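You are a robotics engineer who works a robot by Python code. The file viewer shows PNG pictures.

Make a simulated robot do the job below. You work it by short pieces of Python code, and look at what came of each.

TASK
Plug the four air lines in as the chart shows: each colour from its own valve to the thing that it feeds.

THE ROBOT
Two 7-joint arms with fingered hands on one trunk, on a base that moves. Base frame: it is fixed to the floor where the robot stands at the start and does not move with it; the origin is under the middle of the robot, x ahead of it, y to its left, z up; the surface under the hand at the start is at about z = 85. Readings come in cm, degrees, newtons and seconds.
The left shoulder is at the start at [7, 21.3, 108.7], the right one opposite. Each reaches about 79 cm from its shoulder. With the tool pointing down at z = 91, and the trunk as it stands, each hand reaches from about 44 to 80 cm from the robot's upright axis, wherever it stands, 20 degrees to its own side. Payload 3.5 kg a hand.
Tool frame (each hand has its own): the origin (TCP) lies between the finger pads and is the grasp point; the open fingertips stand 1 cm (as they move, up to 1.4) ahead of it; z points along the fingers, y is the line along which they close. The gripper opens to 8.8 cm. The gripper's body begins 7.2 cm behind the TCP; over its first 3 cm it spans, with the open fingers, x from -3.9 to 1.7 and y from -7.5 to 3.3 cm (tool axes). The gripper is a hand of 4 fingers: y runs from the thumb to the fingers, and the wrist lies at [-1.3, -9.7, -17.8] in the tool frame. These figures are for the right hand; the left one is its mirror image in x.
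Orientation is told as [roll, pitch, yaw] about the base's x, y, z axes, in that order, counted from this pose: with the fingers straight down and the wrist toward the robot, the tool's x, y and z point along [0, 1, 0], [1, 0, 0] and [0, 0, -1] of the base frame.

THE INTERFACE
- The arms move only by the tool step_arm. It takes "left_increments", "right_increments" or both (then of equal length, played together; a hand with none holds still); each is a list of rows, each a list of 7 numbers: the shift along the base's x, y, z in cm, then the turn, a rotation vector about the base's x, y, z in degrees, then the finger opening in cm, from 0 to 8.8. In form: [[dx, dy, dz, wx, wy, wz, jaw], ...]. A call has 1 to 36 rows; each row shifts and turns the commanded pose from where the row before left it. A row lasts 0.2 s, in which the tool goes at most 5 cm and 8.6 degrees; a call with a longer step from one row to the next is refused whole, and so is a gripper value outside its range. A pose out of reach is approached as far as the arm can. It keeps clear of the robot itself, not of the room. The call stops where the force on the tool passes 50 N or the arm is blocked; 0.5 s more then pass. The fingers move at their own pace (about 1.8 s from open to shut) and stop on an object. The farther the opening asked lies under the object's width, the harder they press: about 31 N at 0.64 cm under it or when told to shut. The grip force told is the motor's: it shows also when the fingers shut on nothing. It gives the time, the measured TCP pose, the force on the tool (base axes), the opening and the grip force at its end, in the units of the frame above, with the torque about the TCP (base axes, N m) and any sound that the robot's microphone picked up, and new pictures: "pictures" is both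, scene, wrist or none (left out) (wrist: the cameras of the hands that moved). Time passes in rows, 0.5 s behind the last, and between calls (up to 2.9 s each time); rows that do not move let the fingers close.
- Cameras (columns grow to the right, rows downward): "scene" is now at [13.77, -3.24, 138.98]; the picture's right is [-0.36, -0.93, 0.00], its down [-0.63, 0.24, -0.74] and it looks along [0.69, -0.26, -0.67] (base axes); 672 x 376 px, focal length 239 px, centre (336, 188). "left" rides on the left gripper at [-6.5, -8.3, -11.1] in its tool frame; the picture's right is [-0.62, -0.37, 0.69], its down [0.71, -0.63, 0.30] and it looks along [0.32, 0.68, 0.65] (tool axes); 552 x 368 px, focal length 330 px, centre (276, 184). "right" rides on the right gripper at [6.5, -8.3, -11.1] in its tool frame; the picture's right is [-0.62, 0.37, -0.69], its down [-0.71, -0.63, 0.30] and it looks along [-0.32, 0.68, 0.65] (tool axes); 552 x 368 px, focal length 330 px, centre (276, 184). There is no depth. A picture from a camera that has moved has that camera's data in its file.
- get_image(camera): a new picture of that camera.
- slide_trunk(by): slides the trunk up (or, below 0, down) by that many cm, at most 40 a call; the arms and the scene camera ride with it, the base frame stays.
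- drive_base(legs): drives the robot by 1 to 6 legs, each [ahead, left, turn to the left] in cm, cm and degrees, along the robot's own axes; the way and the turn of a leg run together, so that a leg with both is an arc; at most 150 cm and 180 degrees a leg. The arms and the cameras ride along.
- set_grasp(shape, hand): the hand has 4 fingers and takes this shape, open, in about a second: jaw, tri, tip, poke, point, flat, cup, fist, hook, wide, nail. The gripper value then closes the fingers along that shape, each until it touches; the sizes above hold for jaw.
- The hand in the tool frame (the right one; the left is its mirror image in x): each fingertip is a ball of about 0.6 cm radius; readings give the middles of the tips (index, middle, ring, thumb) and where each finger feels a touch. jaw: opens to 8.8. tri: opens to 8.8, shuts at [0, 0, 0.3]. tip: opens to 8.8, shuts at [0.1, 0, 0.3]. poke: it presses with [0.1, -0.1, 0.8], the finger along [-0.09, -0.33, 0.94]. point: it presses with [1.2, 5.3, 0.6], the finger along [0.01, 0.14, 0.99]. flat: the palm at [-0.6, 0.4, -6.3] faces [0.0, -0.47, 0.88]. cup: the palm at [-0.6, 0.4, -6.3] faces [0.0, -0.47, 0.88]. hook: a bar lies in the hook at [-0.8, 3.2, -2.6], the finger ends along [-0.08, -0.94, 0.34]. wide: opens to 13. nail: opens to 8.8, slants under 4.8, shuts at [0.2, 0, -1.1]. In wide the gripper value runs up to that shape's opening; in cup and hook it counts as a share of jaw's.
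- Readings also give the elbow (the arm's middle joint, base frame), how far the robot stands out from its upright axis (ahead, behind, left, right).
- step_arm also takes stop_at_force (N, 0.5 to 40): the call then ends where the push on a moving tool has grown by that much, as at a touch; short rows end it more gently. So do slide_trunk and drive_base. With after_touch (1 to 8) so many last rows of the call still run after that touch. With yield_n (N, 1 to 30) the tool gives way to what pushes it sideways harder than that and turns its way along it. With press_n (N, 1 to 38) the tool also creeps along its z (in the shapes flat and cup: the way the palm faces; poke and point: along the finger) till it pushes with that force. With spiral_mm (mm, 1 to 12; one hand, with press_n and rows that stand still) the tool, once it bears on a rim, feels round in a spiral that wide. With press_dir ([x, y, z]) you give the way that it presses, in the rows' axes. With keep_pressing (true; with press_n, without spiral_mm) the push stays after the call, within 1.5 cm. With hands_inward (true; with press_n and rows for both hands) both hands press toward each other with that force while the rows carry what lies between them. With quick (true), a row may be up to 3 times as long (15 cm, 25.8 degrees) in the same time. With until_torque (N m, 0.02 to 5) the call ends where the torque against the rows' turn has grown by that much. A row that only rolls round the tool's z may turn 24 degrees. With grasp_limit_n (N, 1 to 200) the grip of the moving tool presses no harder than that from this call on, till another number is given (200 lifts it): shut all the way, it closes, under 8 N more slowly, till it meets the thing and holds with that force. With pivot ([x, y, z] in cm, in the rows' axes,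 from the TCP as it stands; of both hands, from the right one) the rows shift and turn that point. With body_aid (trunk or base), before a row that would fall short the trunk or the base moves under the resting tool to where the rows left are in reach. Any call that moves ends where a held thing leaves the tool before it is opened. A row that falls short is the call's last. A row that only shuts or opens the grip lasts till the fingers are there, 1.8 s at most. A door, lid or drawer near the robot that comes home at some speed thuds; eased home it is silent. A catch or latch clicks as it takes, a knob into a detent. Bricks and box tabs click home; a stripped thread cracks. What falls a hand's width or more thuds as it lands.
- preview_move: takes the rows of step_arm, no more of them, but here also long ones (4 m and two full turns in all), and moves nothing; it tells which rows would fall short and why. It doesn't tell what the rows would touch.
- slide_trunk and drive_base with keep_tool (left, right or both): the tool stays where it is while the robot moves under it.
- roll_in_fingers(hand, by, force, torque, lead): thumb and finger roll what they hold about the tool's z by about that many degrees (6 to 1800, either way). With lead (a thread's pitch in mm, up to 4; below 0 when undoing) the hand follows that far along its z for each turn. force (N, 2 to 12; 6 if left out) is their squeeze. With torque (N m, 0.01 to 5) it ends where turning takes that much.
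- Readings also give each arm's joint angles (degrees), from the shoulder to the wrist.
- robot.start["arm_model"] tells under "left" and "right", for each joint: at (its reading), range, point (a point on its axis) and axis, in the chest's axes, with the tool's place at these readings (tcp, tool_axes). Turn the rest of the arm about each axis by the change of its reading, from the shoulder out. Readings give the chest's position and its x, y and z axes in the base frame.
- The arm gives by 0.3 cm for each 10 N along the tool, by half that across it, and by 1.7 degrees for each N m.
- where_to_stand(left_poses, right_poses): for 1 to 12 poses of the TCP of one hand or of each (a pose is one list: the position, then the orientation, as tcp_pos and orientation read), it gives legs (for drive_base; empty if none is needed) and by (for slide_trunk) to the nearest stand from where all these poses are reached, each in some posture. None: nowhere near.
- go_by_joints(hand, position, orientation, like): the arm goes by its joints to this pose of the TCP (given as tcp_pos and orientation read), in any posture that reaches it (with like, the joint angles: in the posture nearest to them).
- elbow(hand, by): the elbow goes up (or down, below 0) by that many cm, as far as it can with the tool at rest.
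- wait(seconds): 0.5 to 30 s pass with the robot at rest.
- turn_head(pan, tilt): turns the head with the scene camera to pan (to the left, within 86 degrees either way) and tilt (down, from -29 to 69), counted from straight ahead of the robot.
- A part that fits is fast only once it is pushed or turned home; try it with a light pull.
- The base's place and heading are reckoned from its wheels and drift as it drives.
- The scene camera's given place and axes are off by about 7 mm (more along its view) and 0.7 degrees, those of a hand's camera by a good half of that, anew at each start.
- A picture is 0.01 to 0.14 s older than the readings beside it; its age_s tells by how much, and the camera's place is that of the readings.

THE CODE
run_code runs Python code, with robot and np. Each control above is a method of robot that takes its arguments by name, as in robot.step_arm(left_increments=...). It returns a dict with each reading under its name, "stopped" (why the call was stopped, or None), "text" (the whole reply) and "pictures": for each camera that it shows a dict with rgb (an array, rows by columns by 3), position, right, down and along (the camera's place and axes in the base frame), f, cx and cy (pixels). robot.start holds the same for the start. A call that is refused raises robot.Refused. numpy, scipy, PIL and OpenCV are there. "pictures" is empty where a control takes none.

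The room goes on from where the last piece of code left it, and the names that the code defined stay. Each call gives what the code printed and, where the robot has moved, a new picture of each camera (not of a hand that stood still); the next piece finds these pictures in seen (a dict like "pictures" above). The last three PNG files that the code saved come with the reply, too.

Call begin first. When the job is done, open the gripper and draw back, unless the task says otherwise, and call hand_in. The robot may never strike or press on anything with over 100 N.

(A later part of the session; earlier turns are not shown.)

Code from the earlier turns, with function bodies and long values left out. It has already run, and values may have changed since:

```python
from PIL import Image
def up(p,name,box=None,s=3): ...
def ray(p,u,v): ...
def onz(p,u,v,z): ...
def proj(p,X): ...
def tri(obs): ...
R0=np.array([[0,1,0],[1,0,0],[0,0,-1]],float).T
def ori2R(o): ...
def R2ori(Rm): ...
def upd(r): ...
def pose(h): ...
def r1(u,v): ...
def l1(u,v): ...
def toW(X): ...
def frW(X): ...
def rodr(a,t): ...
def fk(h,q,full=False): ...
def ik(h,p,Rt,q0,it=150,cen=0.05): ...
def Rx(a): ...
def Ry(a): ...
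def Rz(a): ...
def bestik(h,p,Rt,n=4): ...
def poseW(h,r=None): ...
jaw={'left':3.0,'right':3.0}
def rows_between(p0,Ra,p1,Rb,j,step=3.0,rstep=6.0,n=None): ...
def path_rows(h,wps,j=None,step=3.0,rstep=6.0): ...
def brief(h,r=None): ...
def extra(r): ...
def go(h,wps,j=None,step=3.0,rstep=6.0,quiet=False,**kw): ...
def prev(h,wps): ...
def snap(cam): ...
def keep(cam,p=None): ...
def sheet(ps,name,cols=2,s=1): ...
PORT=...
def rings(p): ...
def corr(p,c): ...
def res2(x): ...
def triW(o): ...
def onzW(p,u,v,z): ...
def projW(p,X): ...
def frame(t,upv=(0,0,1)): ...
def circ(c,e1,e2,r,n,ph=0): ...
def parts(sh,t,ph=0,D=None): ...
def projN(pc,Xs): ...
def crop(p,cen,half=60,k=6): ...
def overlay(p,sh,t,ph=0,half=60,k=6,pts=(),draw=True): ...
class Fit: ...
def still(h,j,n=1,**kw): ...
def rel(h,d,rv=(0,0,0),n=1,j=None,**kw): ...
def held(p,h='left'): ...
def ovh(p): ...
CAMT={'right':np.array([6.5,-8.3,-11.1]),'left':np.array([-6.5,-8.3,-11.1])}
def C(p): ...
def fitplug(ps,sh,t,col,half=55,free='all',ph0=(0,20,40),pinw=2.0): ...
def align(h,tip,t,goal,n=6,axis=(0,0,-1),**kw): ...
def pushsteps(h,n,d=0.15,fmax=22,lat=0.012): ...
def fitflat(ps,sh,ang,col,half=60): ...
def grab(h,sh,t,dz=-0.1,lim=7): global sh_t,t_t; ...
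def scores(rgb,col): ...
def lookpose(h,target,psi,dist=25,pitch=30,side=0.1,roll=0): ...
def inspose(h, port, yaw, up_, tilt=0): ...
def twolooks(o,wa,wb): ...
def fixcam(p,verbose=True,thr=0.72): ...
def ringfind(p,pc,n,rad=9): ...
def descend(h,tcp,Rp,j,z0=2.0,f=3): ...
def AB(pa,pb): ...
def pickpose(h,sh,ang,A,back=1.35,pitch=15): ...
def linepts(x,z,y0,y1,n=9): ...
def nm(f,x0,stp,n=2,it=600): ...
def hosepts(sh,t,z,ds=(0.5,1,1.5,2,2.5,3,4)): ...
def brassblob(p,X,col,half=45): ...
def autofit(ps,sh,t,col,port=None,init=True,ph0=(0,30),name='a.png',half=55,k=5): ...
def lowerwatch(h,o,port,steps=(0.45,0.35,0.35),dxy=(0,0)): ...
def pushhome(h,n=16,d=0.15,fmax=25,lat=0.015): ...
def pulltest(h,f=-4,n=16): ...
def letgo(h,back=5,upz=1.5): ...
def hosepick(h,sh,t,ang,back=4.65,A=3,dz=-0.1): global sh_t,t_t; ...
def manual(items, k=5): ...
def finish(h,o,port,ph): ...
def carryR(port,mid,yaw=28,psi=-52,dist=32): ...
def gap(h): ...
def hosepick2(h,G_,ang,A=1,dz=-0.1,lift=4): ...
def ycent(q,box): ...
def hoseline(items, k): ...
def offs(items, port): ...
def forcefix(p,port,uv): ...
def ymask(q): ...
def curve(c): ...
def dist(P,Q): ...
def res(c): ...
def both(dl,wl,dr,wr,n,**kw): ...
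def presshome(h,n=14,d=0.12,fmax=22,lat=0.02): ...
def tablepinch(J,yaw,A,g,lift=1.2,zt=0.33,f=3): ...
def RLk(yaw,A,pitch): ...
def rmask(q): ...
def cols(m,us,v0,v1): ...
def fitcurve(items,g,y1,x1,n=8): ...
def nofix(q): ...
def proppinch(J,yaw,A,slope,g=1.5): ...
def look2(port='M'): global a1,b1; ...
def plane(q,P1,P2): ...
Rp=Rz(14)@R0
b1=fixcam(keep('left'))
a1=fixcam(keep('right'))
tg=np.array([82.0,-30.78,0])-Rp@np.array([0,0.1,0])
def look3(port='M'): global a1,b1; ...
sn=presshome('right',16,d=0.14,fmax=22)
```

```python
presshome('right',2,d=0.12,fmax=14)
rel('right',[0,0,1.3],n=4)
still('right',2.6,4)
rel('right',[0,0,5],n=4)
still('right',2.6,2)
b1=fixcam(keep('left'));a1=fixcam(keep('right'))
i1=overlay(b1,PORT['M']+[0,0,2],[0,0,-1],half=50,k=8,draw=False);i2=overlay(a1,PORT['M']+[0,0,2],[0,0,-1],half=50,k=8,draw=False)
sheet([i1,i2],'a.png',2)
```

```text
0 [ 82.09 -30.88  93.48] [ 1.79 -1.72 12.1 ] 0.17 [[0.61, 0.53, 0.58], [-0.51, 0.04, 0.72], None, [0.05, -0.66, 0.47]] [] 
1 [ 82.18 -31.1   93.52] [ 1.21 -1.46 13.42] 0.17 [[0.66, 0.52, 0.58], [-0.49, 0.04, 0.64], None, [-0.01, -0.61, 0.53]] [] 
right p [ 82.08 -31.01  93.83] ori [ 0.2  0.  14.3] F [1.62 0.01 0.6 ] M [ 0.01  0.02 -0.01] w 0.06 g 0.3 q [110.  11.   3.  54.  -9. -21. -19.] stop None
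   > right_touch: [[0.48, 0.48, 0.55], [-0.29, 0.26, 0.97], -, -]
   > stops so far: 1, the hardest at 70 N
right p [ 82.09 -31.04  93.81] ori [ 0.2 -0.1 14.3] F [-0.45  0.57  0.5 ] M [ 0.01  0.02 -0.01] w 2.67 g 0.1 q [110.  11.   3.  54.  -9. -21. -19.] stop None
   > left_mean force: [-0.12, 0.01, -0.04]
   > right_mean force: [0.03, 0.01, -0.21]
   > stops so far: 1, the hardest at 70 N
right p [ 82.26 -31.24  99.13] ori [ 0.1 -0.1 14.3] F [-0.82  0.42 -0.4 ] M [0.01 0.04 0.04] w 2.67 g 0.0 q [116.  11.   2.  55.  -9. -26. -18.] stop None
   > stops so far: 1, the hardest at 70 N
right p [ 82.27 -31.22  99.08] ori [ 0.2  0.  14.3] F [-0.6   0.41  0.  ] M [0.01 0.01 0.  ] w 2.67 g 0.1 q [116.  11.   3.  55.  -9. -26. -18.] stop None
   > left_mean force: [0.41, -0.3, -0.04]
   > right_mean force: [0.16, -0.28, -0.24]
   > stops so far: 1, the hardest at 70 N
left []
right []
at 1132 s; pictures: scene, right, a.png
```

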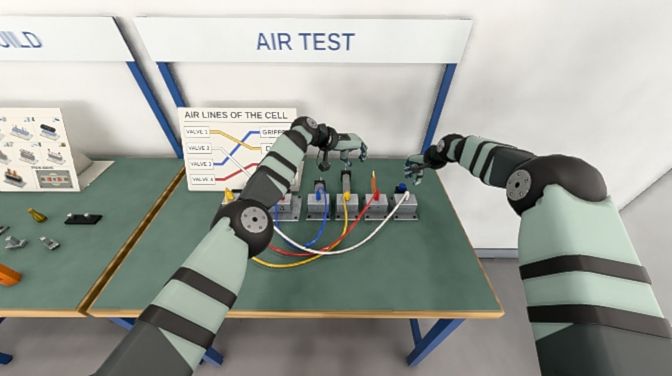

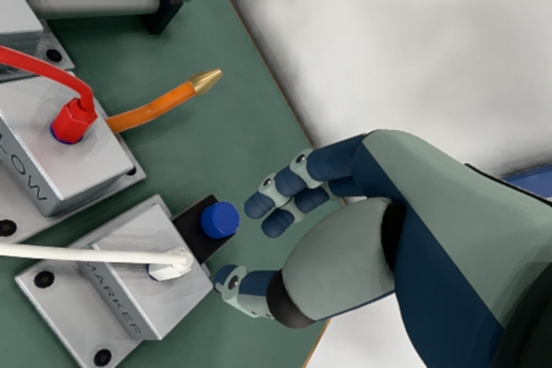

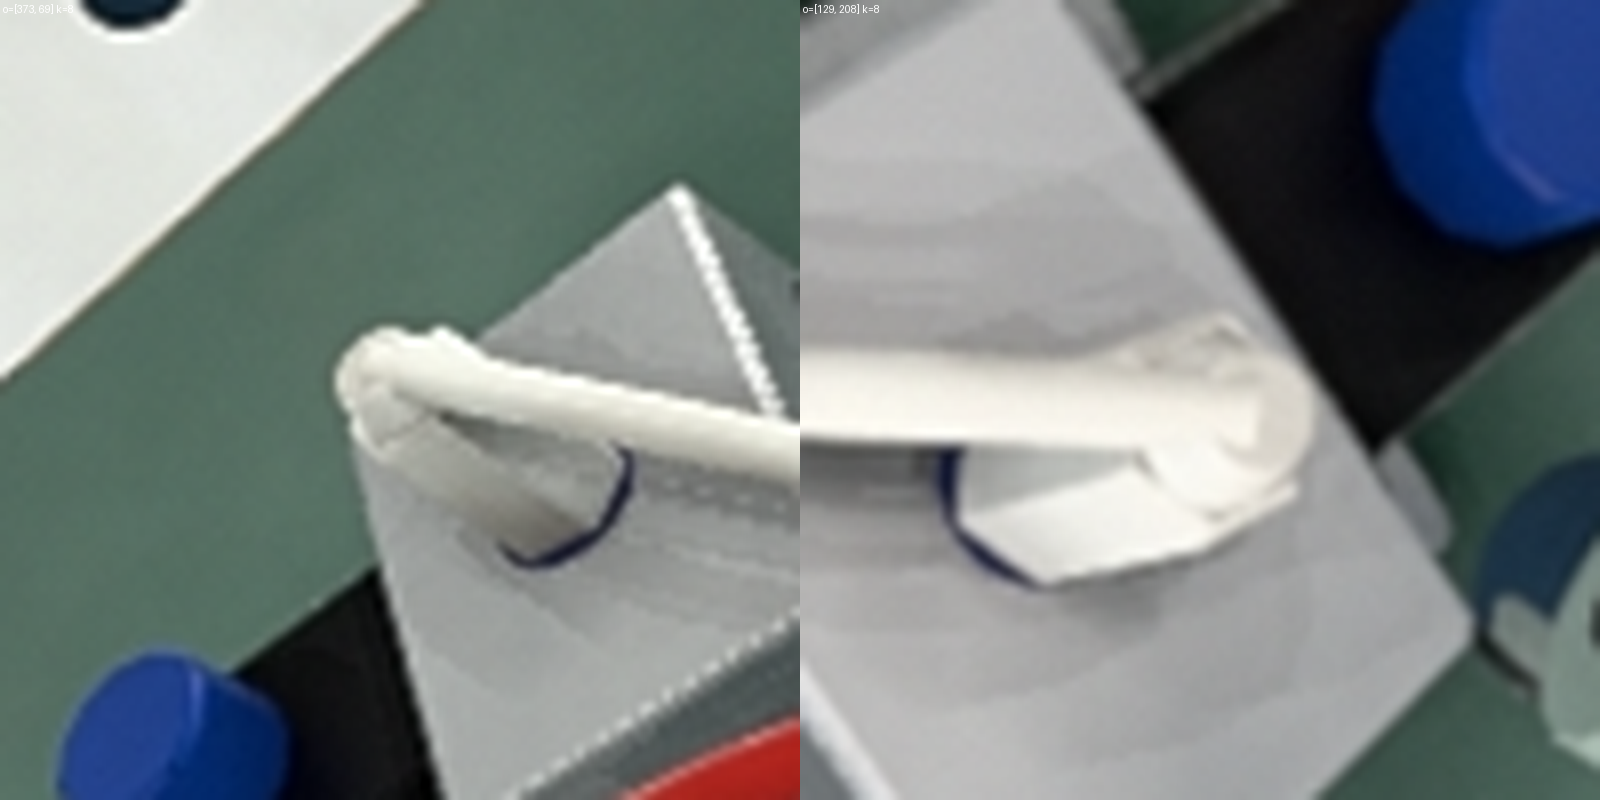

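```python
p,Rm=poseW('right')
go('right',[(p+[0,0,8],Rm),(np.array([68,-36,110]),Rm)],step=3)
for tgt,psi,d,pit in ((PORT['D'],-10,30,20),((PORT['v3']+PORT['v4'])/2,0,30,20),((PORT['v1']+PORT['v2'])/2,10,30,20)):
    q,Rq=lookpose('left',tgt+[0,0,1],psi,dist=d,pitch=pit)
    print(q,R2ori(Rq),q+Rq@CAMT['left'])
    prev('left',[(q,Rq)])
print(poseW('left'),R2ori(poseW('left')[1]))
```

```text
right p [ 67.85 -35.74 110.12] ori [ 0.2 -0.1 14.3] F [-0.01 -0.76 -0.5 ] M [ 0.   -0.03  0.02] w 2.68 g 0.0 q [155.  18.  -7.  99.  -6. -21. -28.] stop None
   > stops so far: 1, the hardest at 70 N
[ 70.83  -0.51 101.86] [  0.   -20.    -3.66] [ 58.84  -6.26 109.46]
every row is in reach
left fingertips at the last pose, as now bent (base frame): [[66.5, -28.4, 102.1], [67.1, -27.1, 102.1], [64.1, -24.1, 106.0], [63.6, -26.2, 101.0]]
[ 69.36  22.56 101.86] [  0.   -20.     6.34] [ 58.55  14.82 109.46]
every row is in reach
left fingertips at the last pose, as now bent (base frame): [[74.0, -6.2, 102.1], [74.4, -4.9, 102.1], [70.9, -2.5, 106.0], [70.8, -4.6, 101.0]]
[ 68.21  31.81 101.86] [  0.   -20.    16.34] [ 58.91  22.31 109.45]
every row is in reach
left fingertips at the last pose, as now bent (base frame): [[76.6, 3.1, 102.1], [76.8, 4.5, 102.1], [72.9, 6.3, 106.0], [73.2, 4.1, 101.0]]
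(array([ 82.5 , -12.73, 105.86]), array([[ 0.91,  0.34,  0.25],
       [ 0.4 , -0.88, -0.25],
       [ 0.13,  0.33, -0.94]])) [  8.2 -19.1 -69.2]
at 1135 s; pictures: scene, right
```

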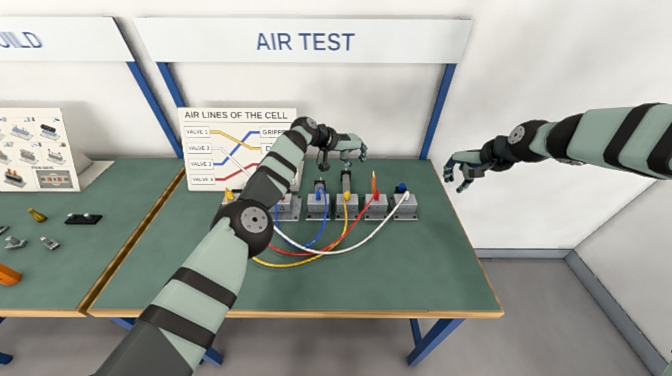

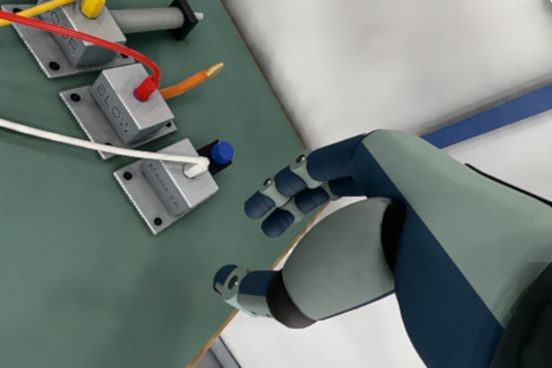

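```python
p,Rm=poseW('left')
q,Rq=lookpose('left',PORT['D']+[0,2,1],-10,dist=30,pitch=12);q[2]=max(q[2],105);print(q)
go('left',[(p+[-4,2,4],Rm),(q+[0,0,3],Rq),(q,Rq)],step=3,rstep=6)
still('left',2.4,2)
b1=keep('left')
sheet([overlay(b1,PORT[n]+[0,0,1.8],[0,0,-1],half=38,k=7,draw=False) for n in 'GDB'],'a.png',3)
```

```text
[ 72.44   1.38 105.  ]
left p [ 72.24   1.68 105.19] ori [  0.2 -12.1  -3.9] F [-1.06 -0.32 -0.8 ] M [ 0.    0.   -0.01] w 2.46 g 0.1 q [128.  16.  50.  98.  45.  16. -15.] stop None
   > stops so far: 1, the hardest at 70 N
left p [ 72.15   1.45 105.07] ori [  0.3 -12.1  -4.1] F [ 0.8  -1.18 -0.4 ] M [ 0.   -0.01  0.  ] w 2.46 g 0.0 q [128.  17.  50.  98.  45.  16. -15.] stop None
   > left_mean force: [-0.46, -0.08, 0.2]
   > right_mean force: [-0.03, 0.07, -0.2]
   > stops so far: 1, the hardest at 70 N
at 1139 s; pictures: scene, left, a.png
```

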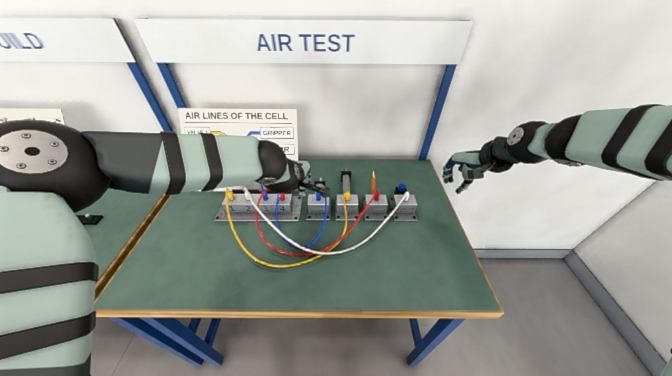

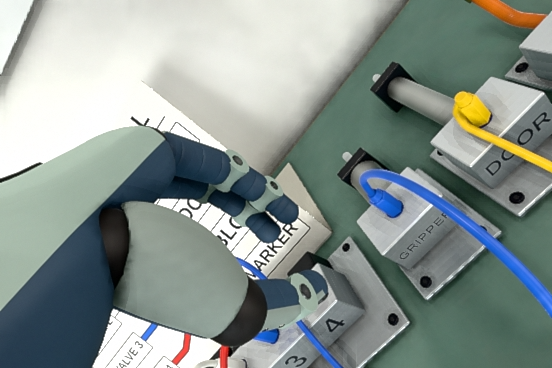

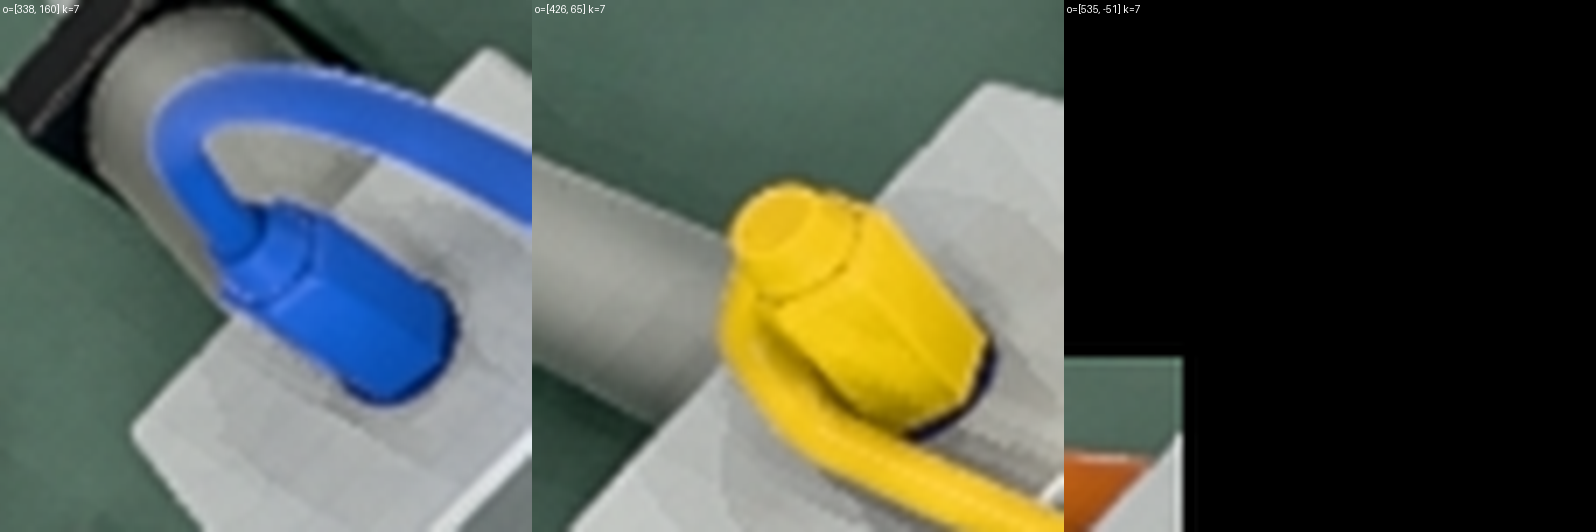

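```python
p,Rm=poseW('left')
q=np.array([70.5,26,106.5]);Rq=Rz(0)@Ry(-12)@R0
go('left',[(p+[-2,0,2.5],Rm),(q,Rq)],step=3,rstep=6)
still('left',2.4,2)
b1=keep('left')
sheet([overlay(b1,PORT[n]+[0,0,1.8],[0,0,-1],half=38,k=7,draw=False) for n in ('v2','v3','v4')],'a.png',3)
```

```text
left p [ 70.4   26.1  106.55] ori [ -0.3 -12.1   0.3] F [-0.28  0.43 -0.3 ] M [-0.03  0.01  0.  ] w 2.46 g 0.2 q [140.  53.  36. 102.  37.   9. -46.] stop None
   > stops so far: 1, the hardest at 70 N
left p [ 70.4   26.1  106.54] ori [ -0.3 -12.1   0.3] F [-0.56 -0.23  0.3 ] M [0.04 0.05 0.01] w 2.46 g 0.0 q [140.  53.  36. 102.  37.   9. -46.] stop None
   > left_mean force: [0.11, -0.25, 0.05]
   > right_mean force: [0.08, 0.12, 0.03]
   > stops so far: 1, the hardest at 70 N
at 1143 s; pictures: scene, left, a.png
```

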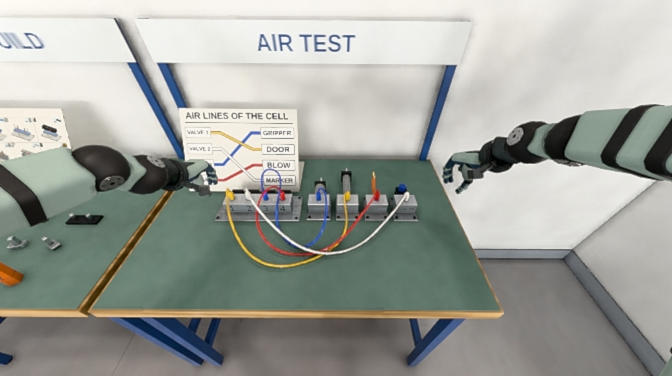

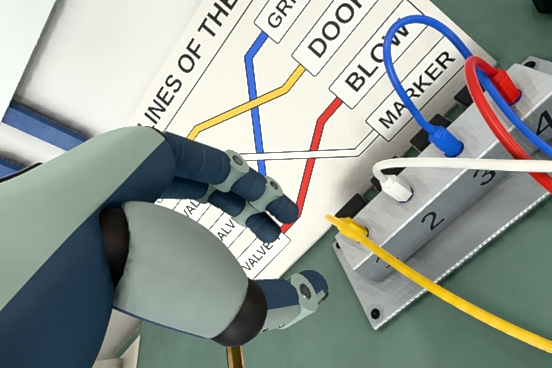

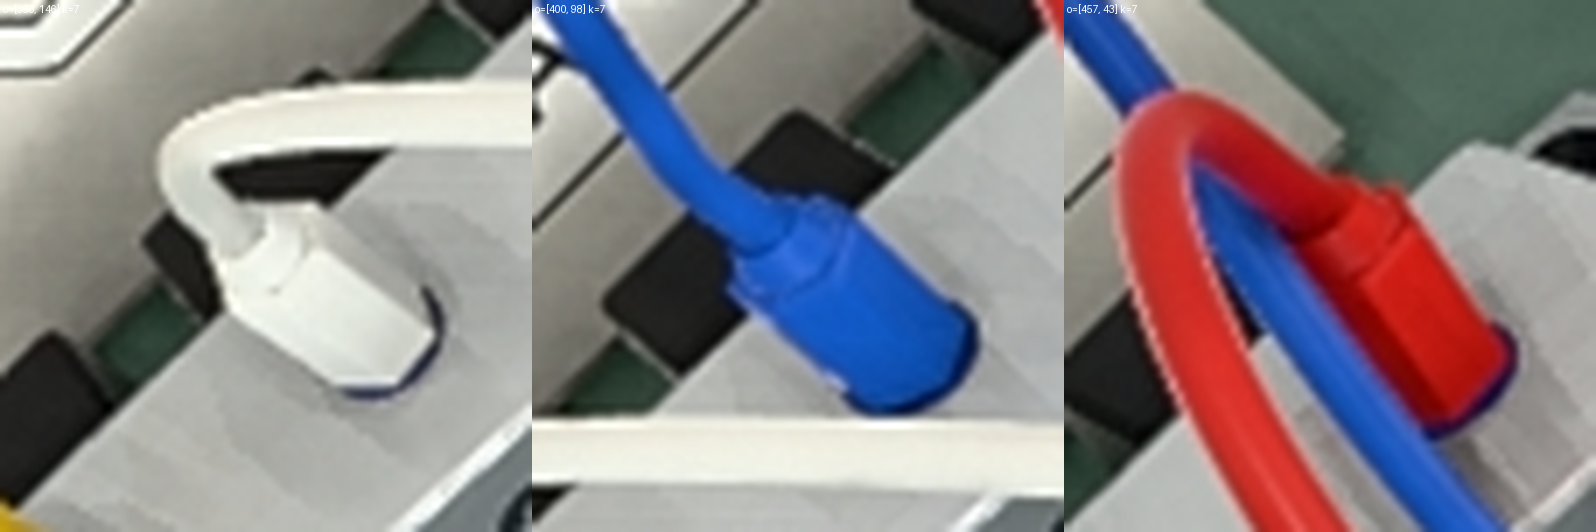

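```python
i0=overlay(b1,PORT['v1']+[0,0,1.8],[0,0,-1],half=38,k=7,draw=False)
q=np.array([70.5,38,106.5]);Rq=Rz(-15)@Ry(-12)@R0
prev('left',[(q,Rq)])
go('left',[(q,Rq)],step=3,rstep=6)
still('left',2.4,2)
b1=keep('left')
sheet([i0]+[overlay(b1,PORT[n]+[0,0,1.8],[0,0,-1],half=38,k=7,draw=False) for n in ('v1','v2')],'a.png',3)
```

```text
every row is in reach
left fingertips at the last pose, as now bent (base frame): [[80.6, 6.9, 106.3], [81.5, 8.0, 106.3], [79.6, 11.1, 110.8], [78.1, 9.6, 105.7]]
left p [ 70.63  37.83 106.72] ori [ -0.  -11.9 -14.7] F [ 0.29  0.87 -0.2 ] M [0.   0.02 0.01] w 2.46 g 0.1 q [140.  61.  28.  79.  25. -21. -76.] stop None
   > stops so far: 1, the hardest at 70 N
left p [ 70.63  37.83 106.7 ] ori [ -0.1 -12.  -14.7] F [-0.07 -0.35 -0.3 ] M [ 0.02 -0.01  0.01] w 2.46 g 0.1 q [140.  61.  28.  79.  25. -21. -76.] stop None
   > left_mean force: [-0.34, 0.03, 0.21]
   > right_mean force: [-0.06, 0.41, 0.07]
   > stops so far: 1, the hardest at 70 N
at 1145 s; pictures: scene, left, a.png
```

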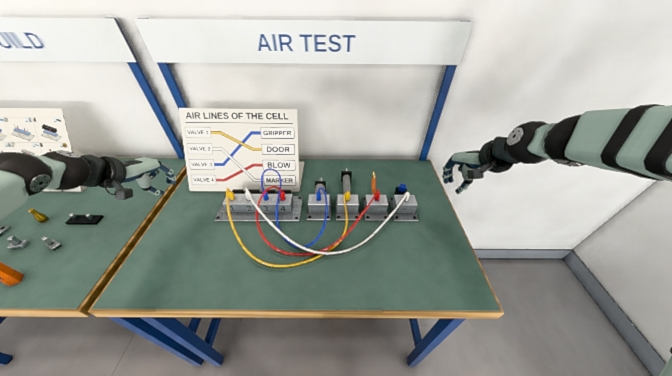

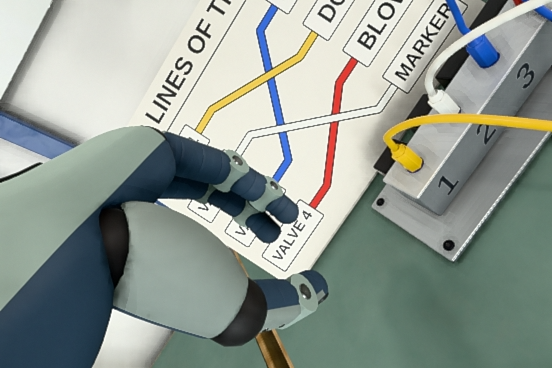

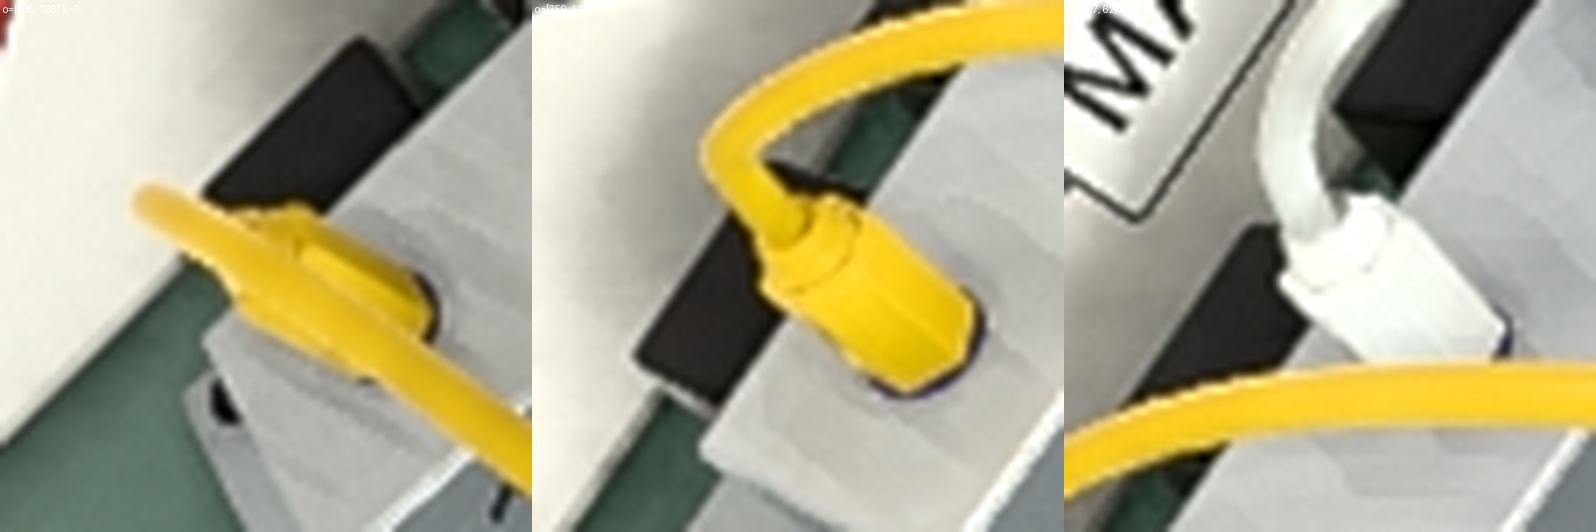

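```python
p,Rm=poseW('left')
go('left',[(np.array([58,34,111.0]),Rz(0)@Ry(-12)@R0)],step=3,rstep=6)
q,Rq=lookpose('right',PORT['D']+[0,-2,1],25,dist=26,pitch=15);q[2]=max(q[2],104);print(q,R2ori(Rq))
prev('right',[(q,Rq)])
go('right',[(q+[-2,0,3],Rq),(q,Rq)],step=3,rstep=6)
still('right',2.6,2)
a1=keep('right')
sheet([overlay(a1,PORT[n]+[0,0,1.8],[0,0,-1],half=48,k=6,draw=False) for n in 'DB'],'a.png',2)
```

```text
left p [ 57.62  33.97 110.66] ori [  0.3 -12.1  -0.5] F [ 0.23 -0.56 -0.1 ] M [-0.    0.03  0.  ] w 2.46 g 0.0 q [168.  88.  41. 117.  70.   8. -64.] stop None
   > stops so far: 1, the hardest at 70 N
[ 77.4  -23.73 104.  ] [ -0.   -15.    18.66]
every row is in reach
right fingertips at the last pose, as now bent (base frame): [[64.6, -50.9, 103.9], [64.5, -52.3, 103.9], [60.7, -53.4, 108.0], [60.7, -51.4, 103.0]]
right p [ 77.6  -24.11 103.71] ori [ -0.1 -14.9  18.8] F [-0.62  0.72  0.4 ] M [ 0.01  0.02 -0.02] w 2.68 g 0.0 q [133.  12.   6.  88.  -9.   2. -24.] stop None
   > stops so far: 1, the hardest at 70 N
right p [ 77.6  -24.11 103.73] ori [ -0.1 -14.9  18.8] F [-0.26  0.11  0.  ] M [ 0.02 -0.04 -0.02] w 2.68 g 0.0 q [133.  12.   6.  88.  -9.   2. -24.] stop None
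   > left_mean force: [-0.3, 0.37, 0.08]
   > right_mean force: [-0.06, 0.48, 0.16]
   > stops so far: 1, the hardest at 70 N
at 1150 s; pictures: scene, right, left, a.png
```

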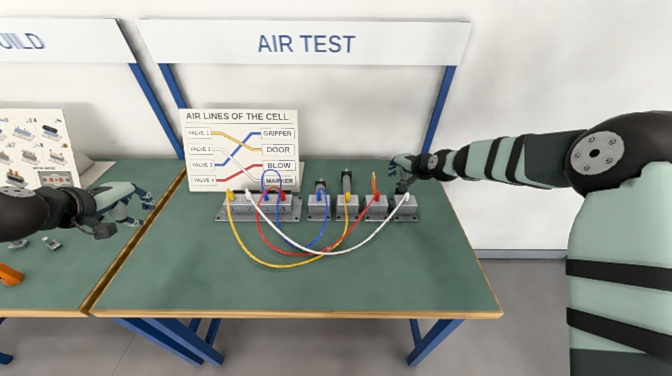

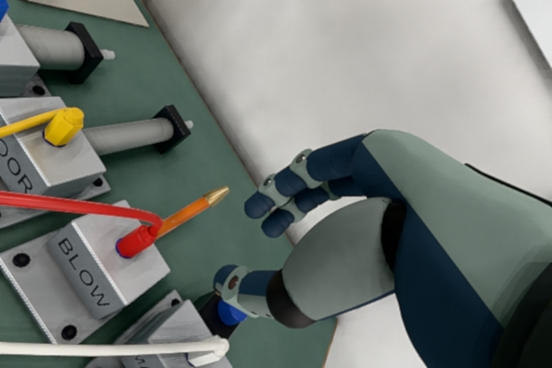

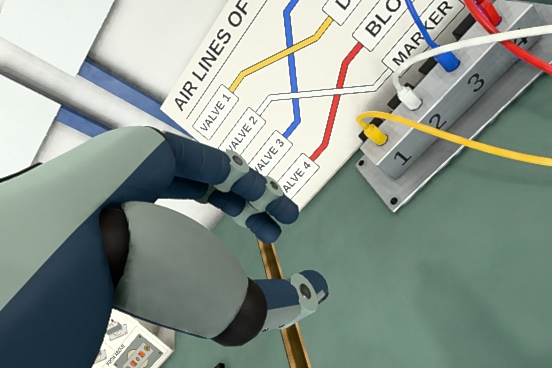

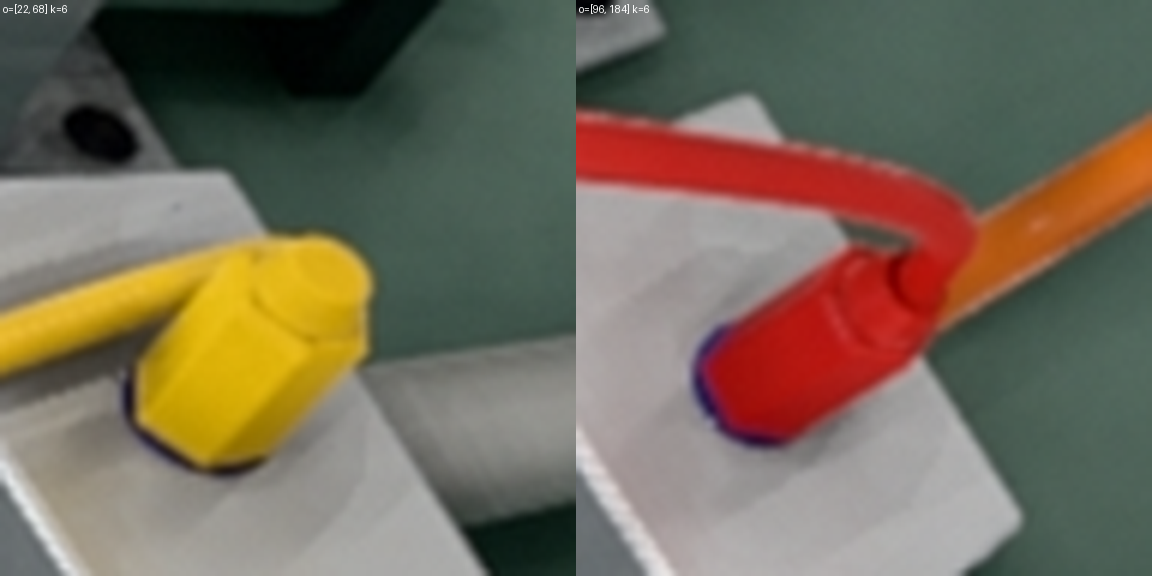

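```python
aD=a1
p,Rm=poseW('right')
go('right',[(p+[-4,-4,5],Rm),(np.array([68,-34,110]),Rm)],step=3)
q,Rq=lookpose('left',PORT['D']+[-3,0,1],-45,dist=24,pitch=10);print(q,R2ori(Rq),q+Rq@CAMT['left'])
q[2]=max(q[2],107)
prev('left',[(np.array([66,8,112]),Rz(-15)@Ry(-12)@R0),(q,Rq)])
```

```text
right p [ 68.1  -34.08 110.03] ori [ -0.1 -14.9  18.8] F [ 0.37 -0.39 -0.3 ] M [-0.   -0.02  0.02] w 2.68 g 0.1 q [157.  24.  -8. 108. -15.  -2. -37.] stop None
   > stops so far: 1, the hardest at 70 N
[80.04 -0.08 99.33] [  0.   -10.   -38.66] [ 68.09   1.15 108.82]
every row is in reach
left fingertips at the last pose, as now bent (base frame): [[74.5, -32.0, 106.9], [75.7, -31.4, 106.9], [75.4, -27.8, 111.5], [73.3, -28.5, 106.5]]
at 1152 s; pictures: scene, right
```

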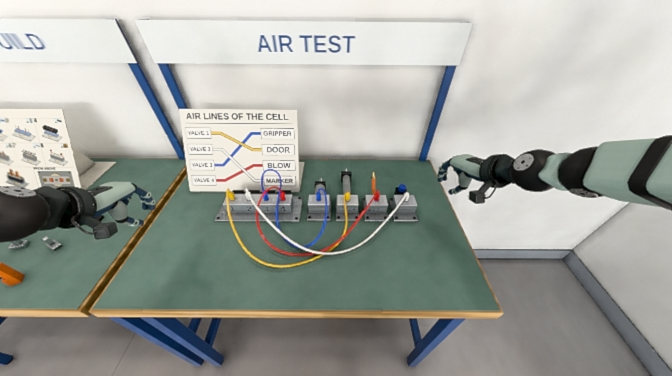

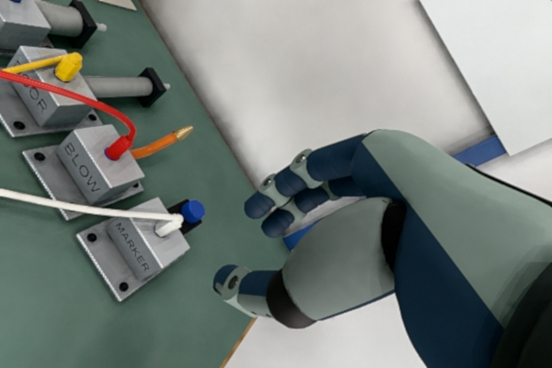

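```python
q=np.array([82.0,2.0,108.0]);Rq=Rz(-62)@Ry(-12)@R0
prev('left',[(np.array([66,8,112]),Rz(-25)@Ry(-12)@R0),(q,Rq)])
go('left',[(np.array([66,8,112]),Rz(-25)@Ry(-12)@R0),(q+[-2,0,3],Rq),(q,Rq)],step=3,rstep=6)
still('left',2.4,2)
b1=keep('left');a1=keep('right')
sheet([overlay(b1,PORT['D']+[-3,0,0.5],[0,0,-1],half=80,k=5,draw=False),overlay(a1,PORT['D']+[-2,0,0.5],[0,0,-1],half=57,k=7,draw=False)],'a.png',2)
```

```text
every row is in reach
left fingertips at the last pose, as now bent (base frame): [[76.3, -30.8, 108.0], [77.7, -30.7, 108.0], [78.8, -27.1, 112.5], [76.6, -27.1, 107.4]]
left p [ 81.97   2.3  108.14] ori [ -0.2 -11.9 -61.8] F [ 0.15 -0.37  1.2 ] M [-0.02  0.02  0.  ] w 2.46 g 0.0 q [104.   8.  50.  23.  13. -60. -79.] stop None
   > stops so far: 1, the hardest at 70 N
left p [ 81.98   2.25 108.1 ] ori [ -0.2 -11.8 -61.8] F [-0.39  0.17  1.7 ] M [-0.    0.01 -0.01] w 2.46 g 0.1 q [103.   8.  50.  23.  13. -60. -79.] stop None
   > left_mean force: [-0.16, 0.07, 0.16]
   > right_mean force: [0.14, 0.36, 0.16]
   > stops so far: 1, the hardest at 70 N
at 1157 s; pictures: scene, left, a.png
```

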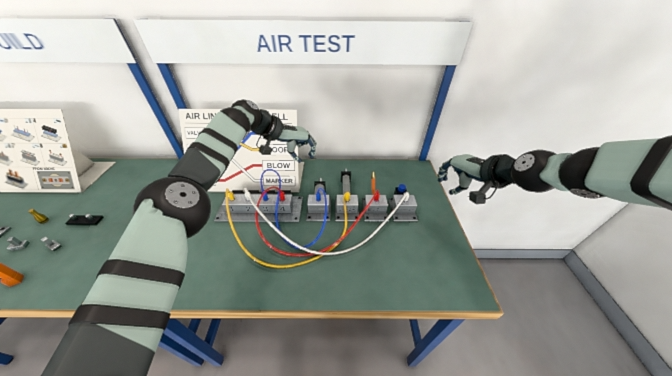

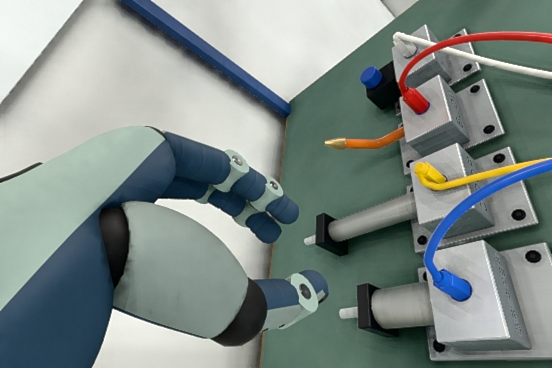

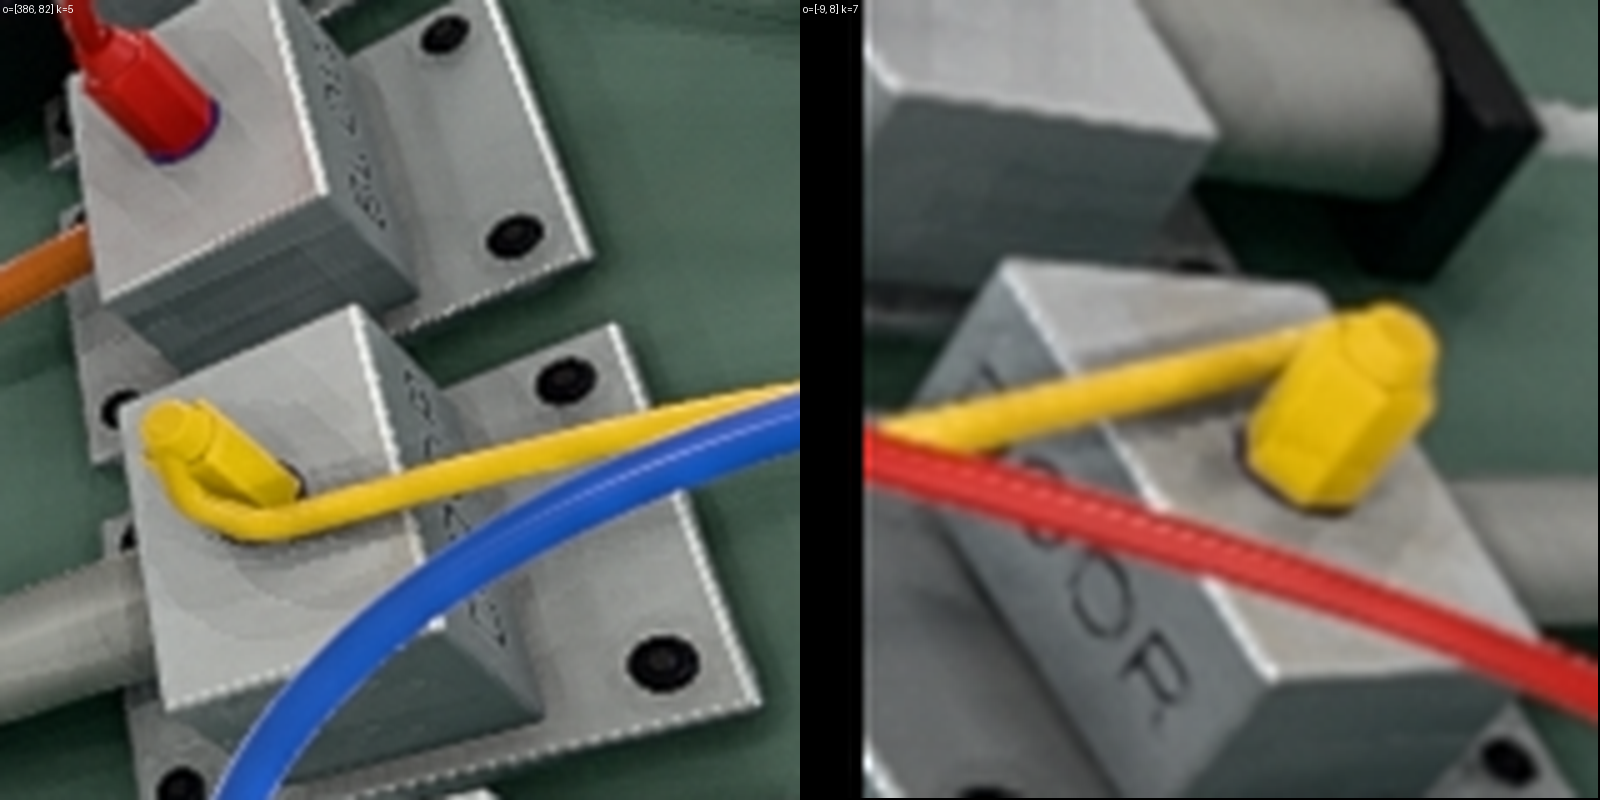

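```python
p,Rm=poseW('left')
go('left',[(p+[-3,0,4],Rm),(np.array([66,8,113]),Rz(-25)@Ry(-12)@R0),(np.array([57,26,112]),Rz(0)@Ry(-12)@R0)],step=3,rstep=6)
p,Rm=poseW('right')
go('right',[(np.array([58,-38,112]),Rz(0)@Ry(-12)@R0)],step=3,rstep=6)
jaw['left']=8.8;jaw['right']=8.8
r=upd(robot.step_arm(left_increments=[[0,0,0,0,0,0,8.8]]*6,right_increments=[[0,0,0,0,0,0,8.8]]*6))
brief('left');brief('right')
r=upd(robot.wait(seconds=5));print([l for l in r['text'].split('\n') if 'heard' in l or 'stop' in l])
s1=keep('scene');a1=keep('right');b1=keep('left')
im=Image.fromarray(np.asarray(s1['rgb']).astype(np.uint8)).crop((170,95,440,285)).resize((1350,950),Image.LANCZOS);im.save('a.png')
```

```text
left p [ 57.29  25.92 112.15] ori [  0.3 -12.1  -0.4] F [ 0.58 -0.63  0.  ] M [-0.05 -0.01  0.03] w 2.46 g 0.0 q [155.  76.  54. 128.  71.  10. -42.] stop None
   > stops so far: 1, the hardest at 70 N
right p [ 57.59 -37.8  111.99] ori [ -0.2 -11.8  -0. ] F [-0.61 -0.89  0.3 ] M [ 0.04  0.03 -0.01] w 2.68 g 0.2 q [170.   0. -32. 131. -27.   5. -20.] stop None
   > stops so far: 1, the hardest at 70 N
left p [ 57.25  25.84 112.18] ori [  0.2 -12.1  -0.4] F [-0.63 -0.04  0.1 ] M [ 0.02 -0.01  0.02] w 8.57 g 0.0 q [154.  76.  54. 128.  70.  10. -42.] stop None
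right p [ 57.7  -37.94 112.07] ori [ -0.2 -11.8  -0. ] F [ 0.37 -0.39 -0.9 ] M [ 0.01  0.04 -0.03] w 8.78 g 0.1 q [170.   0. -32. 131. -27.   5. -20.] stop None
['stops so far: 1, the hardest at 70 N']
at 1172 s; pictures: scene, right, left, a.png
```

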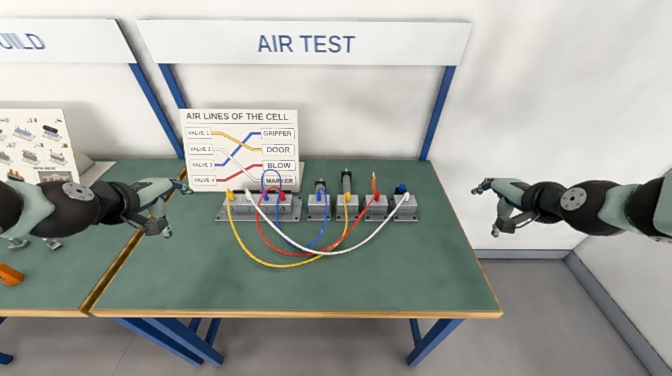

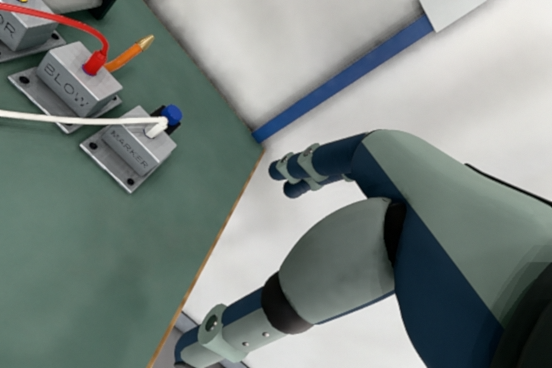

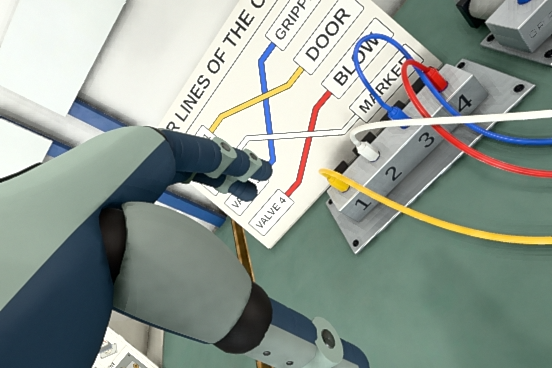

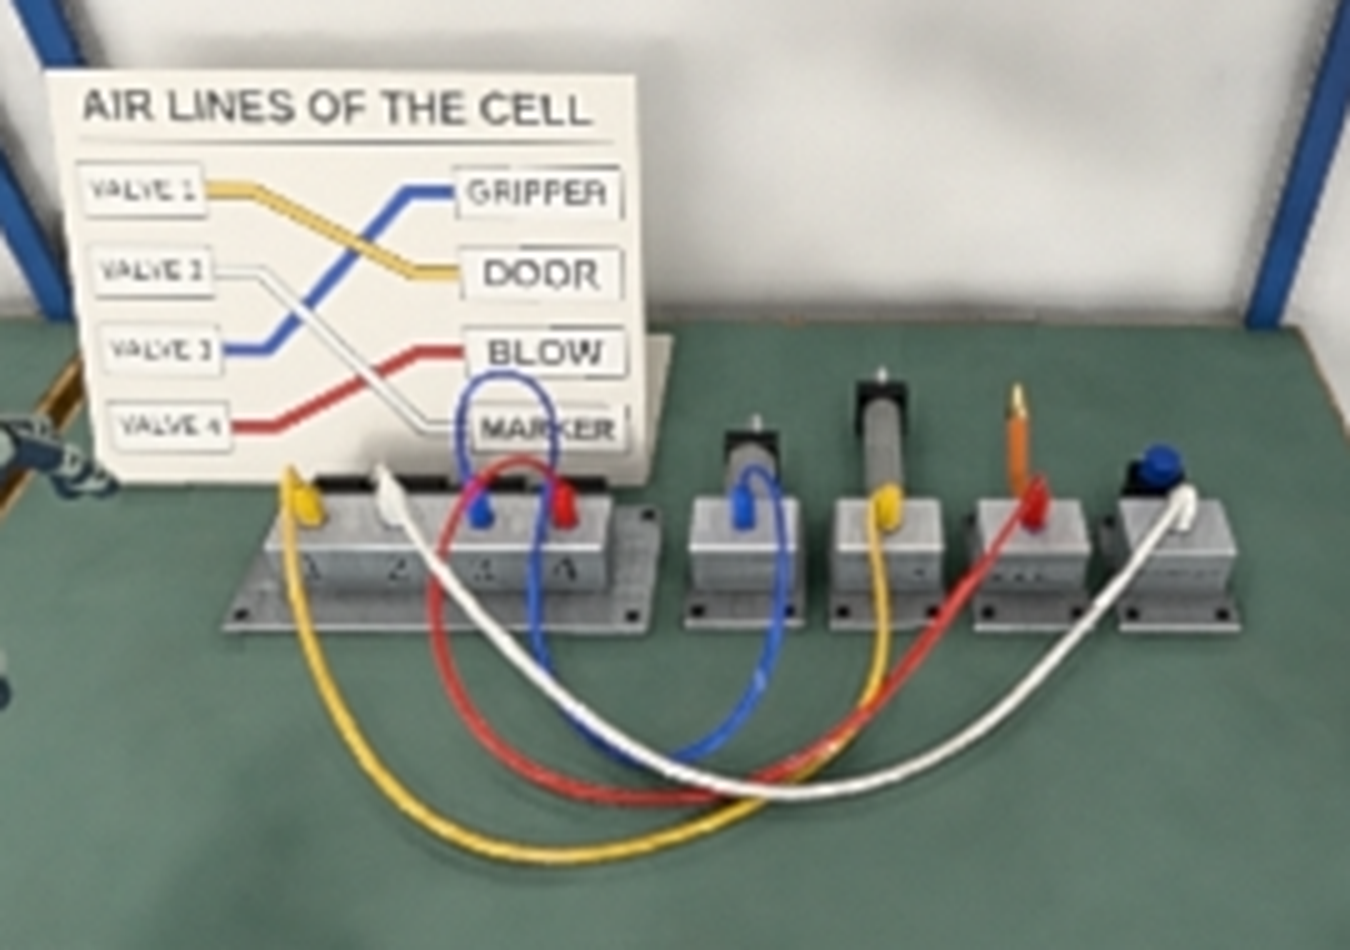

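Request:
hand_in()

```text
Handed in.
```

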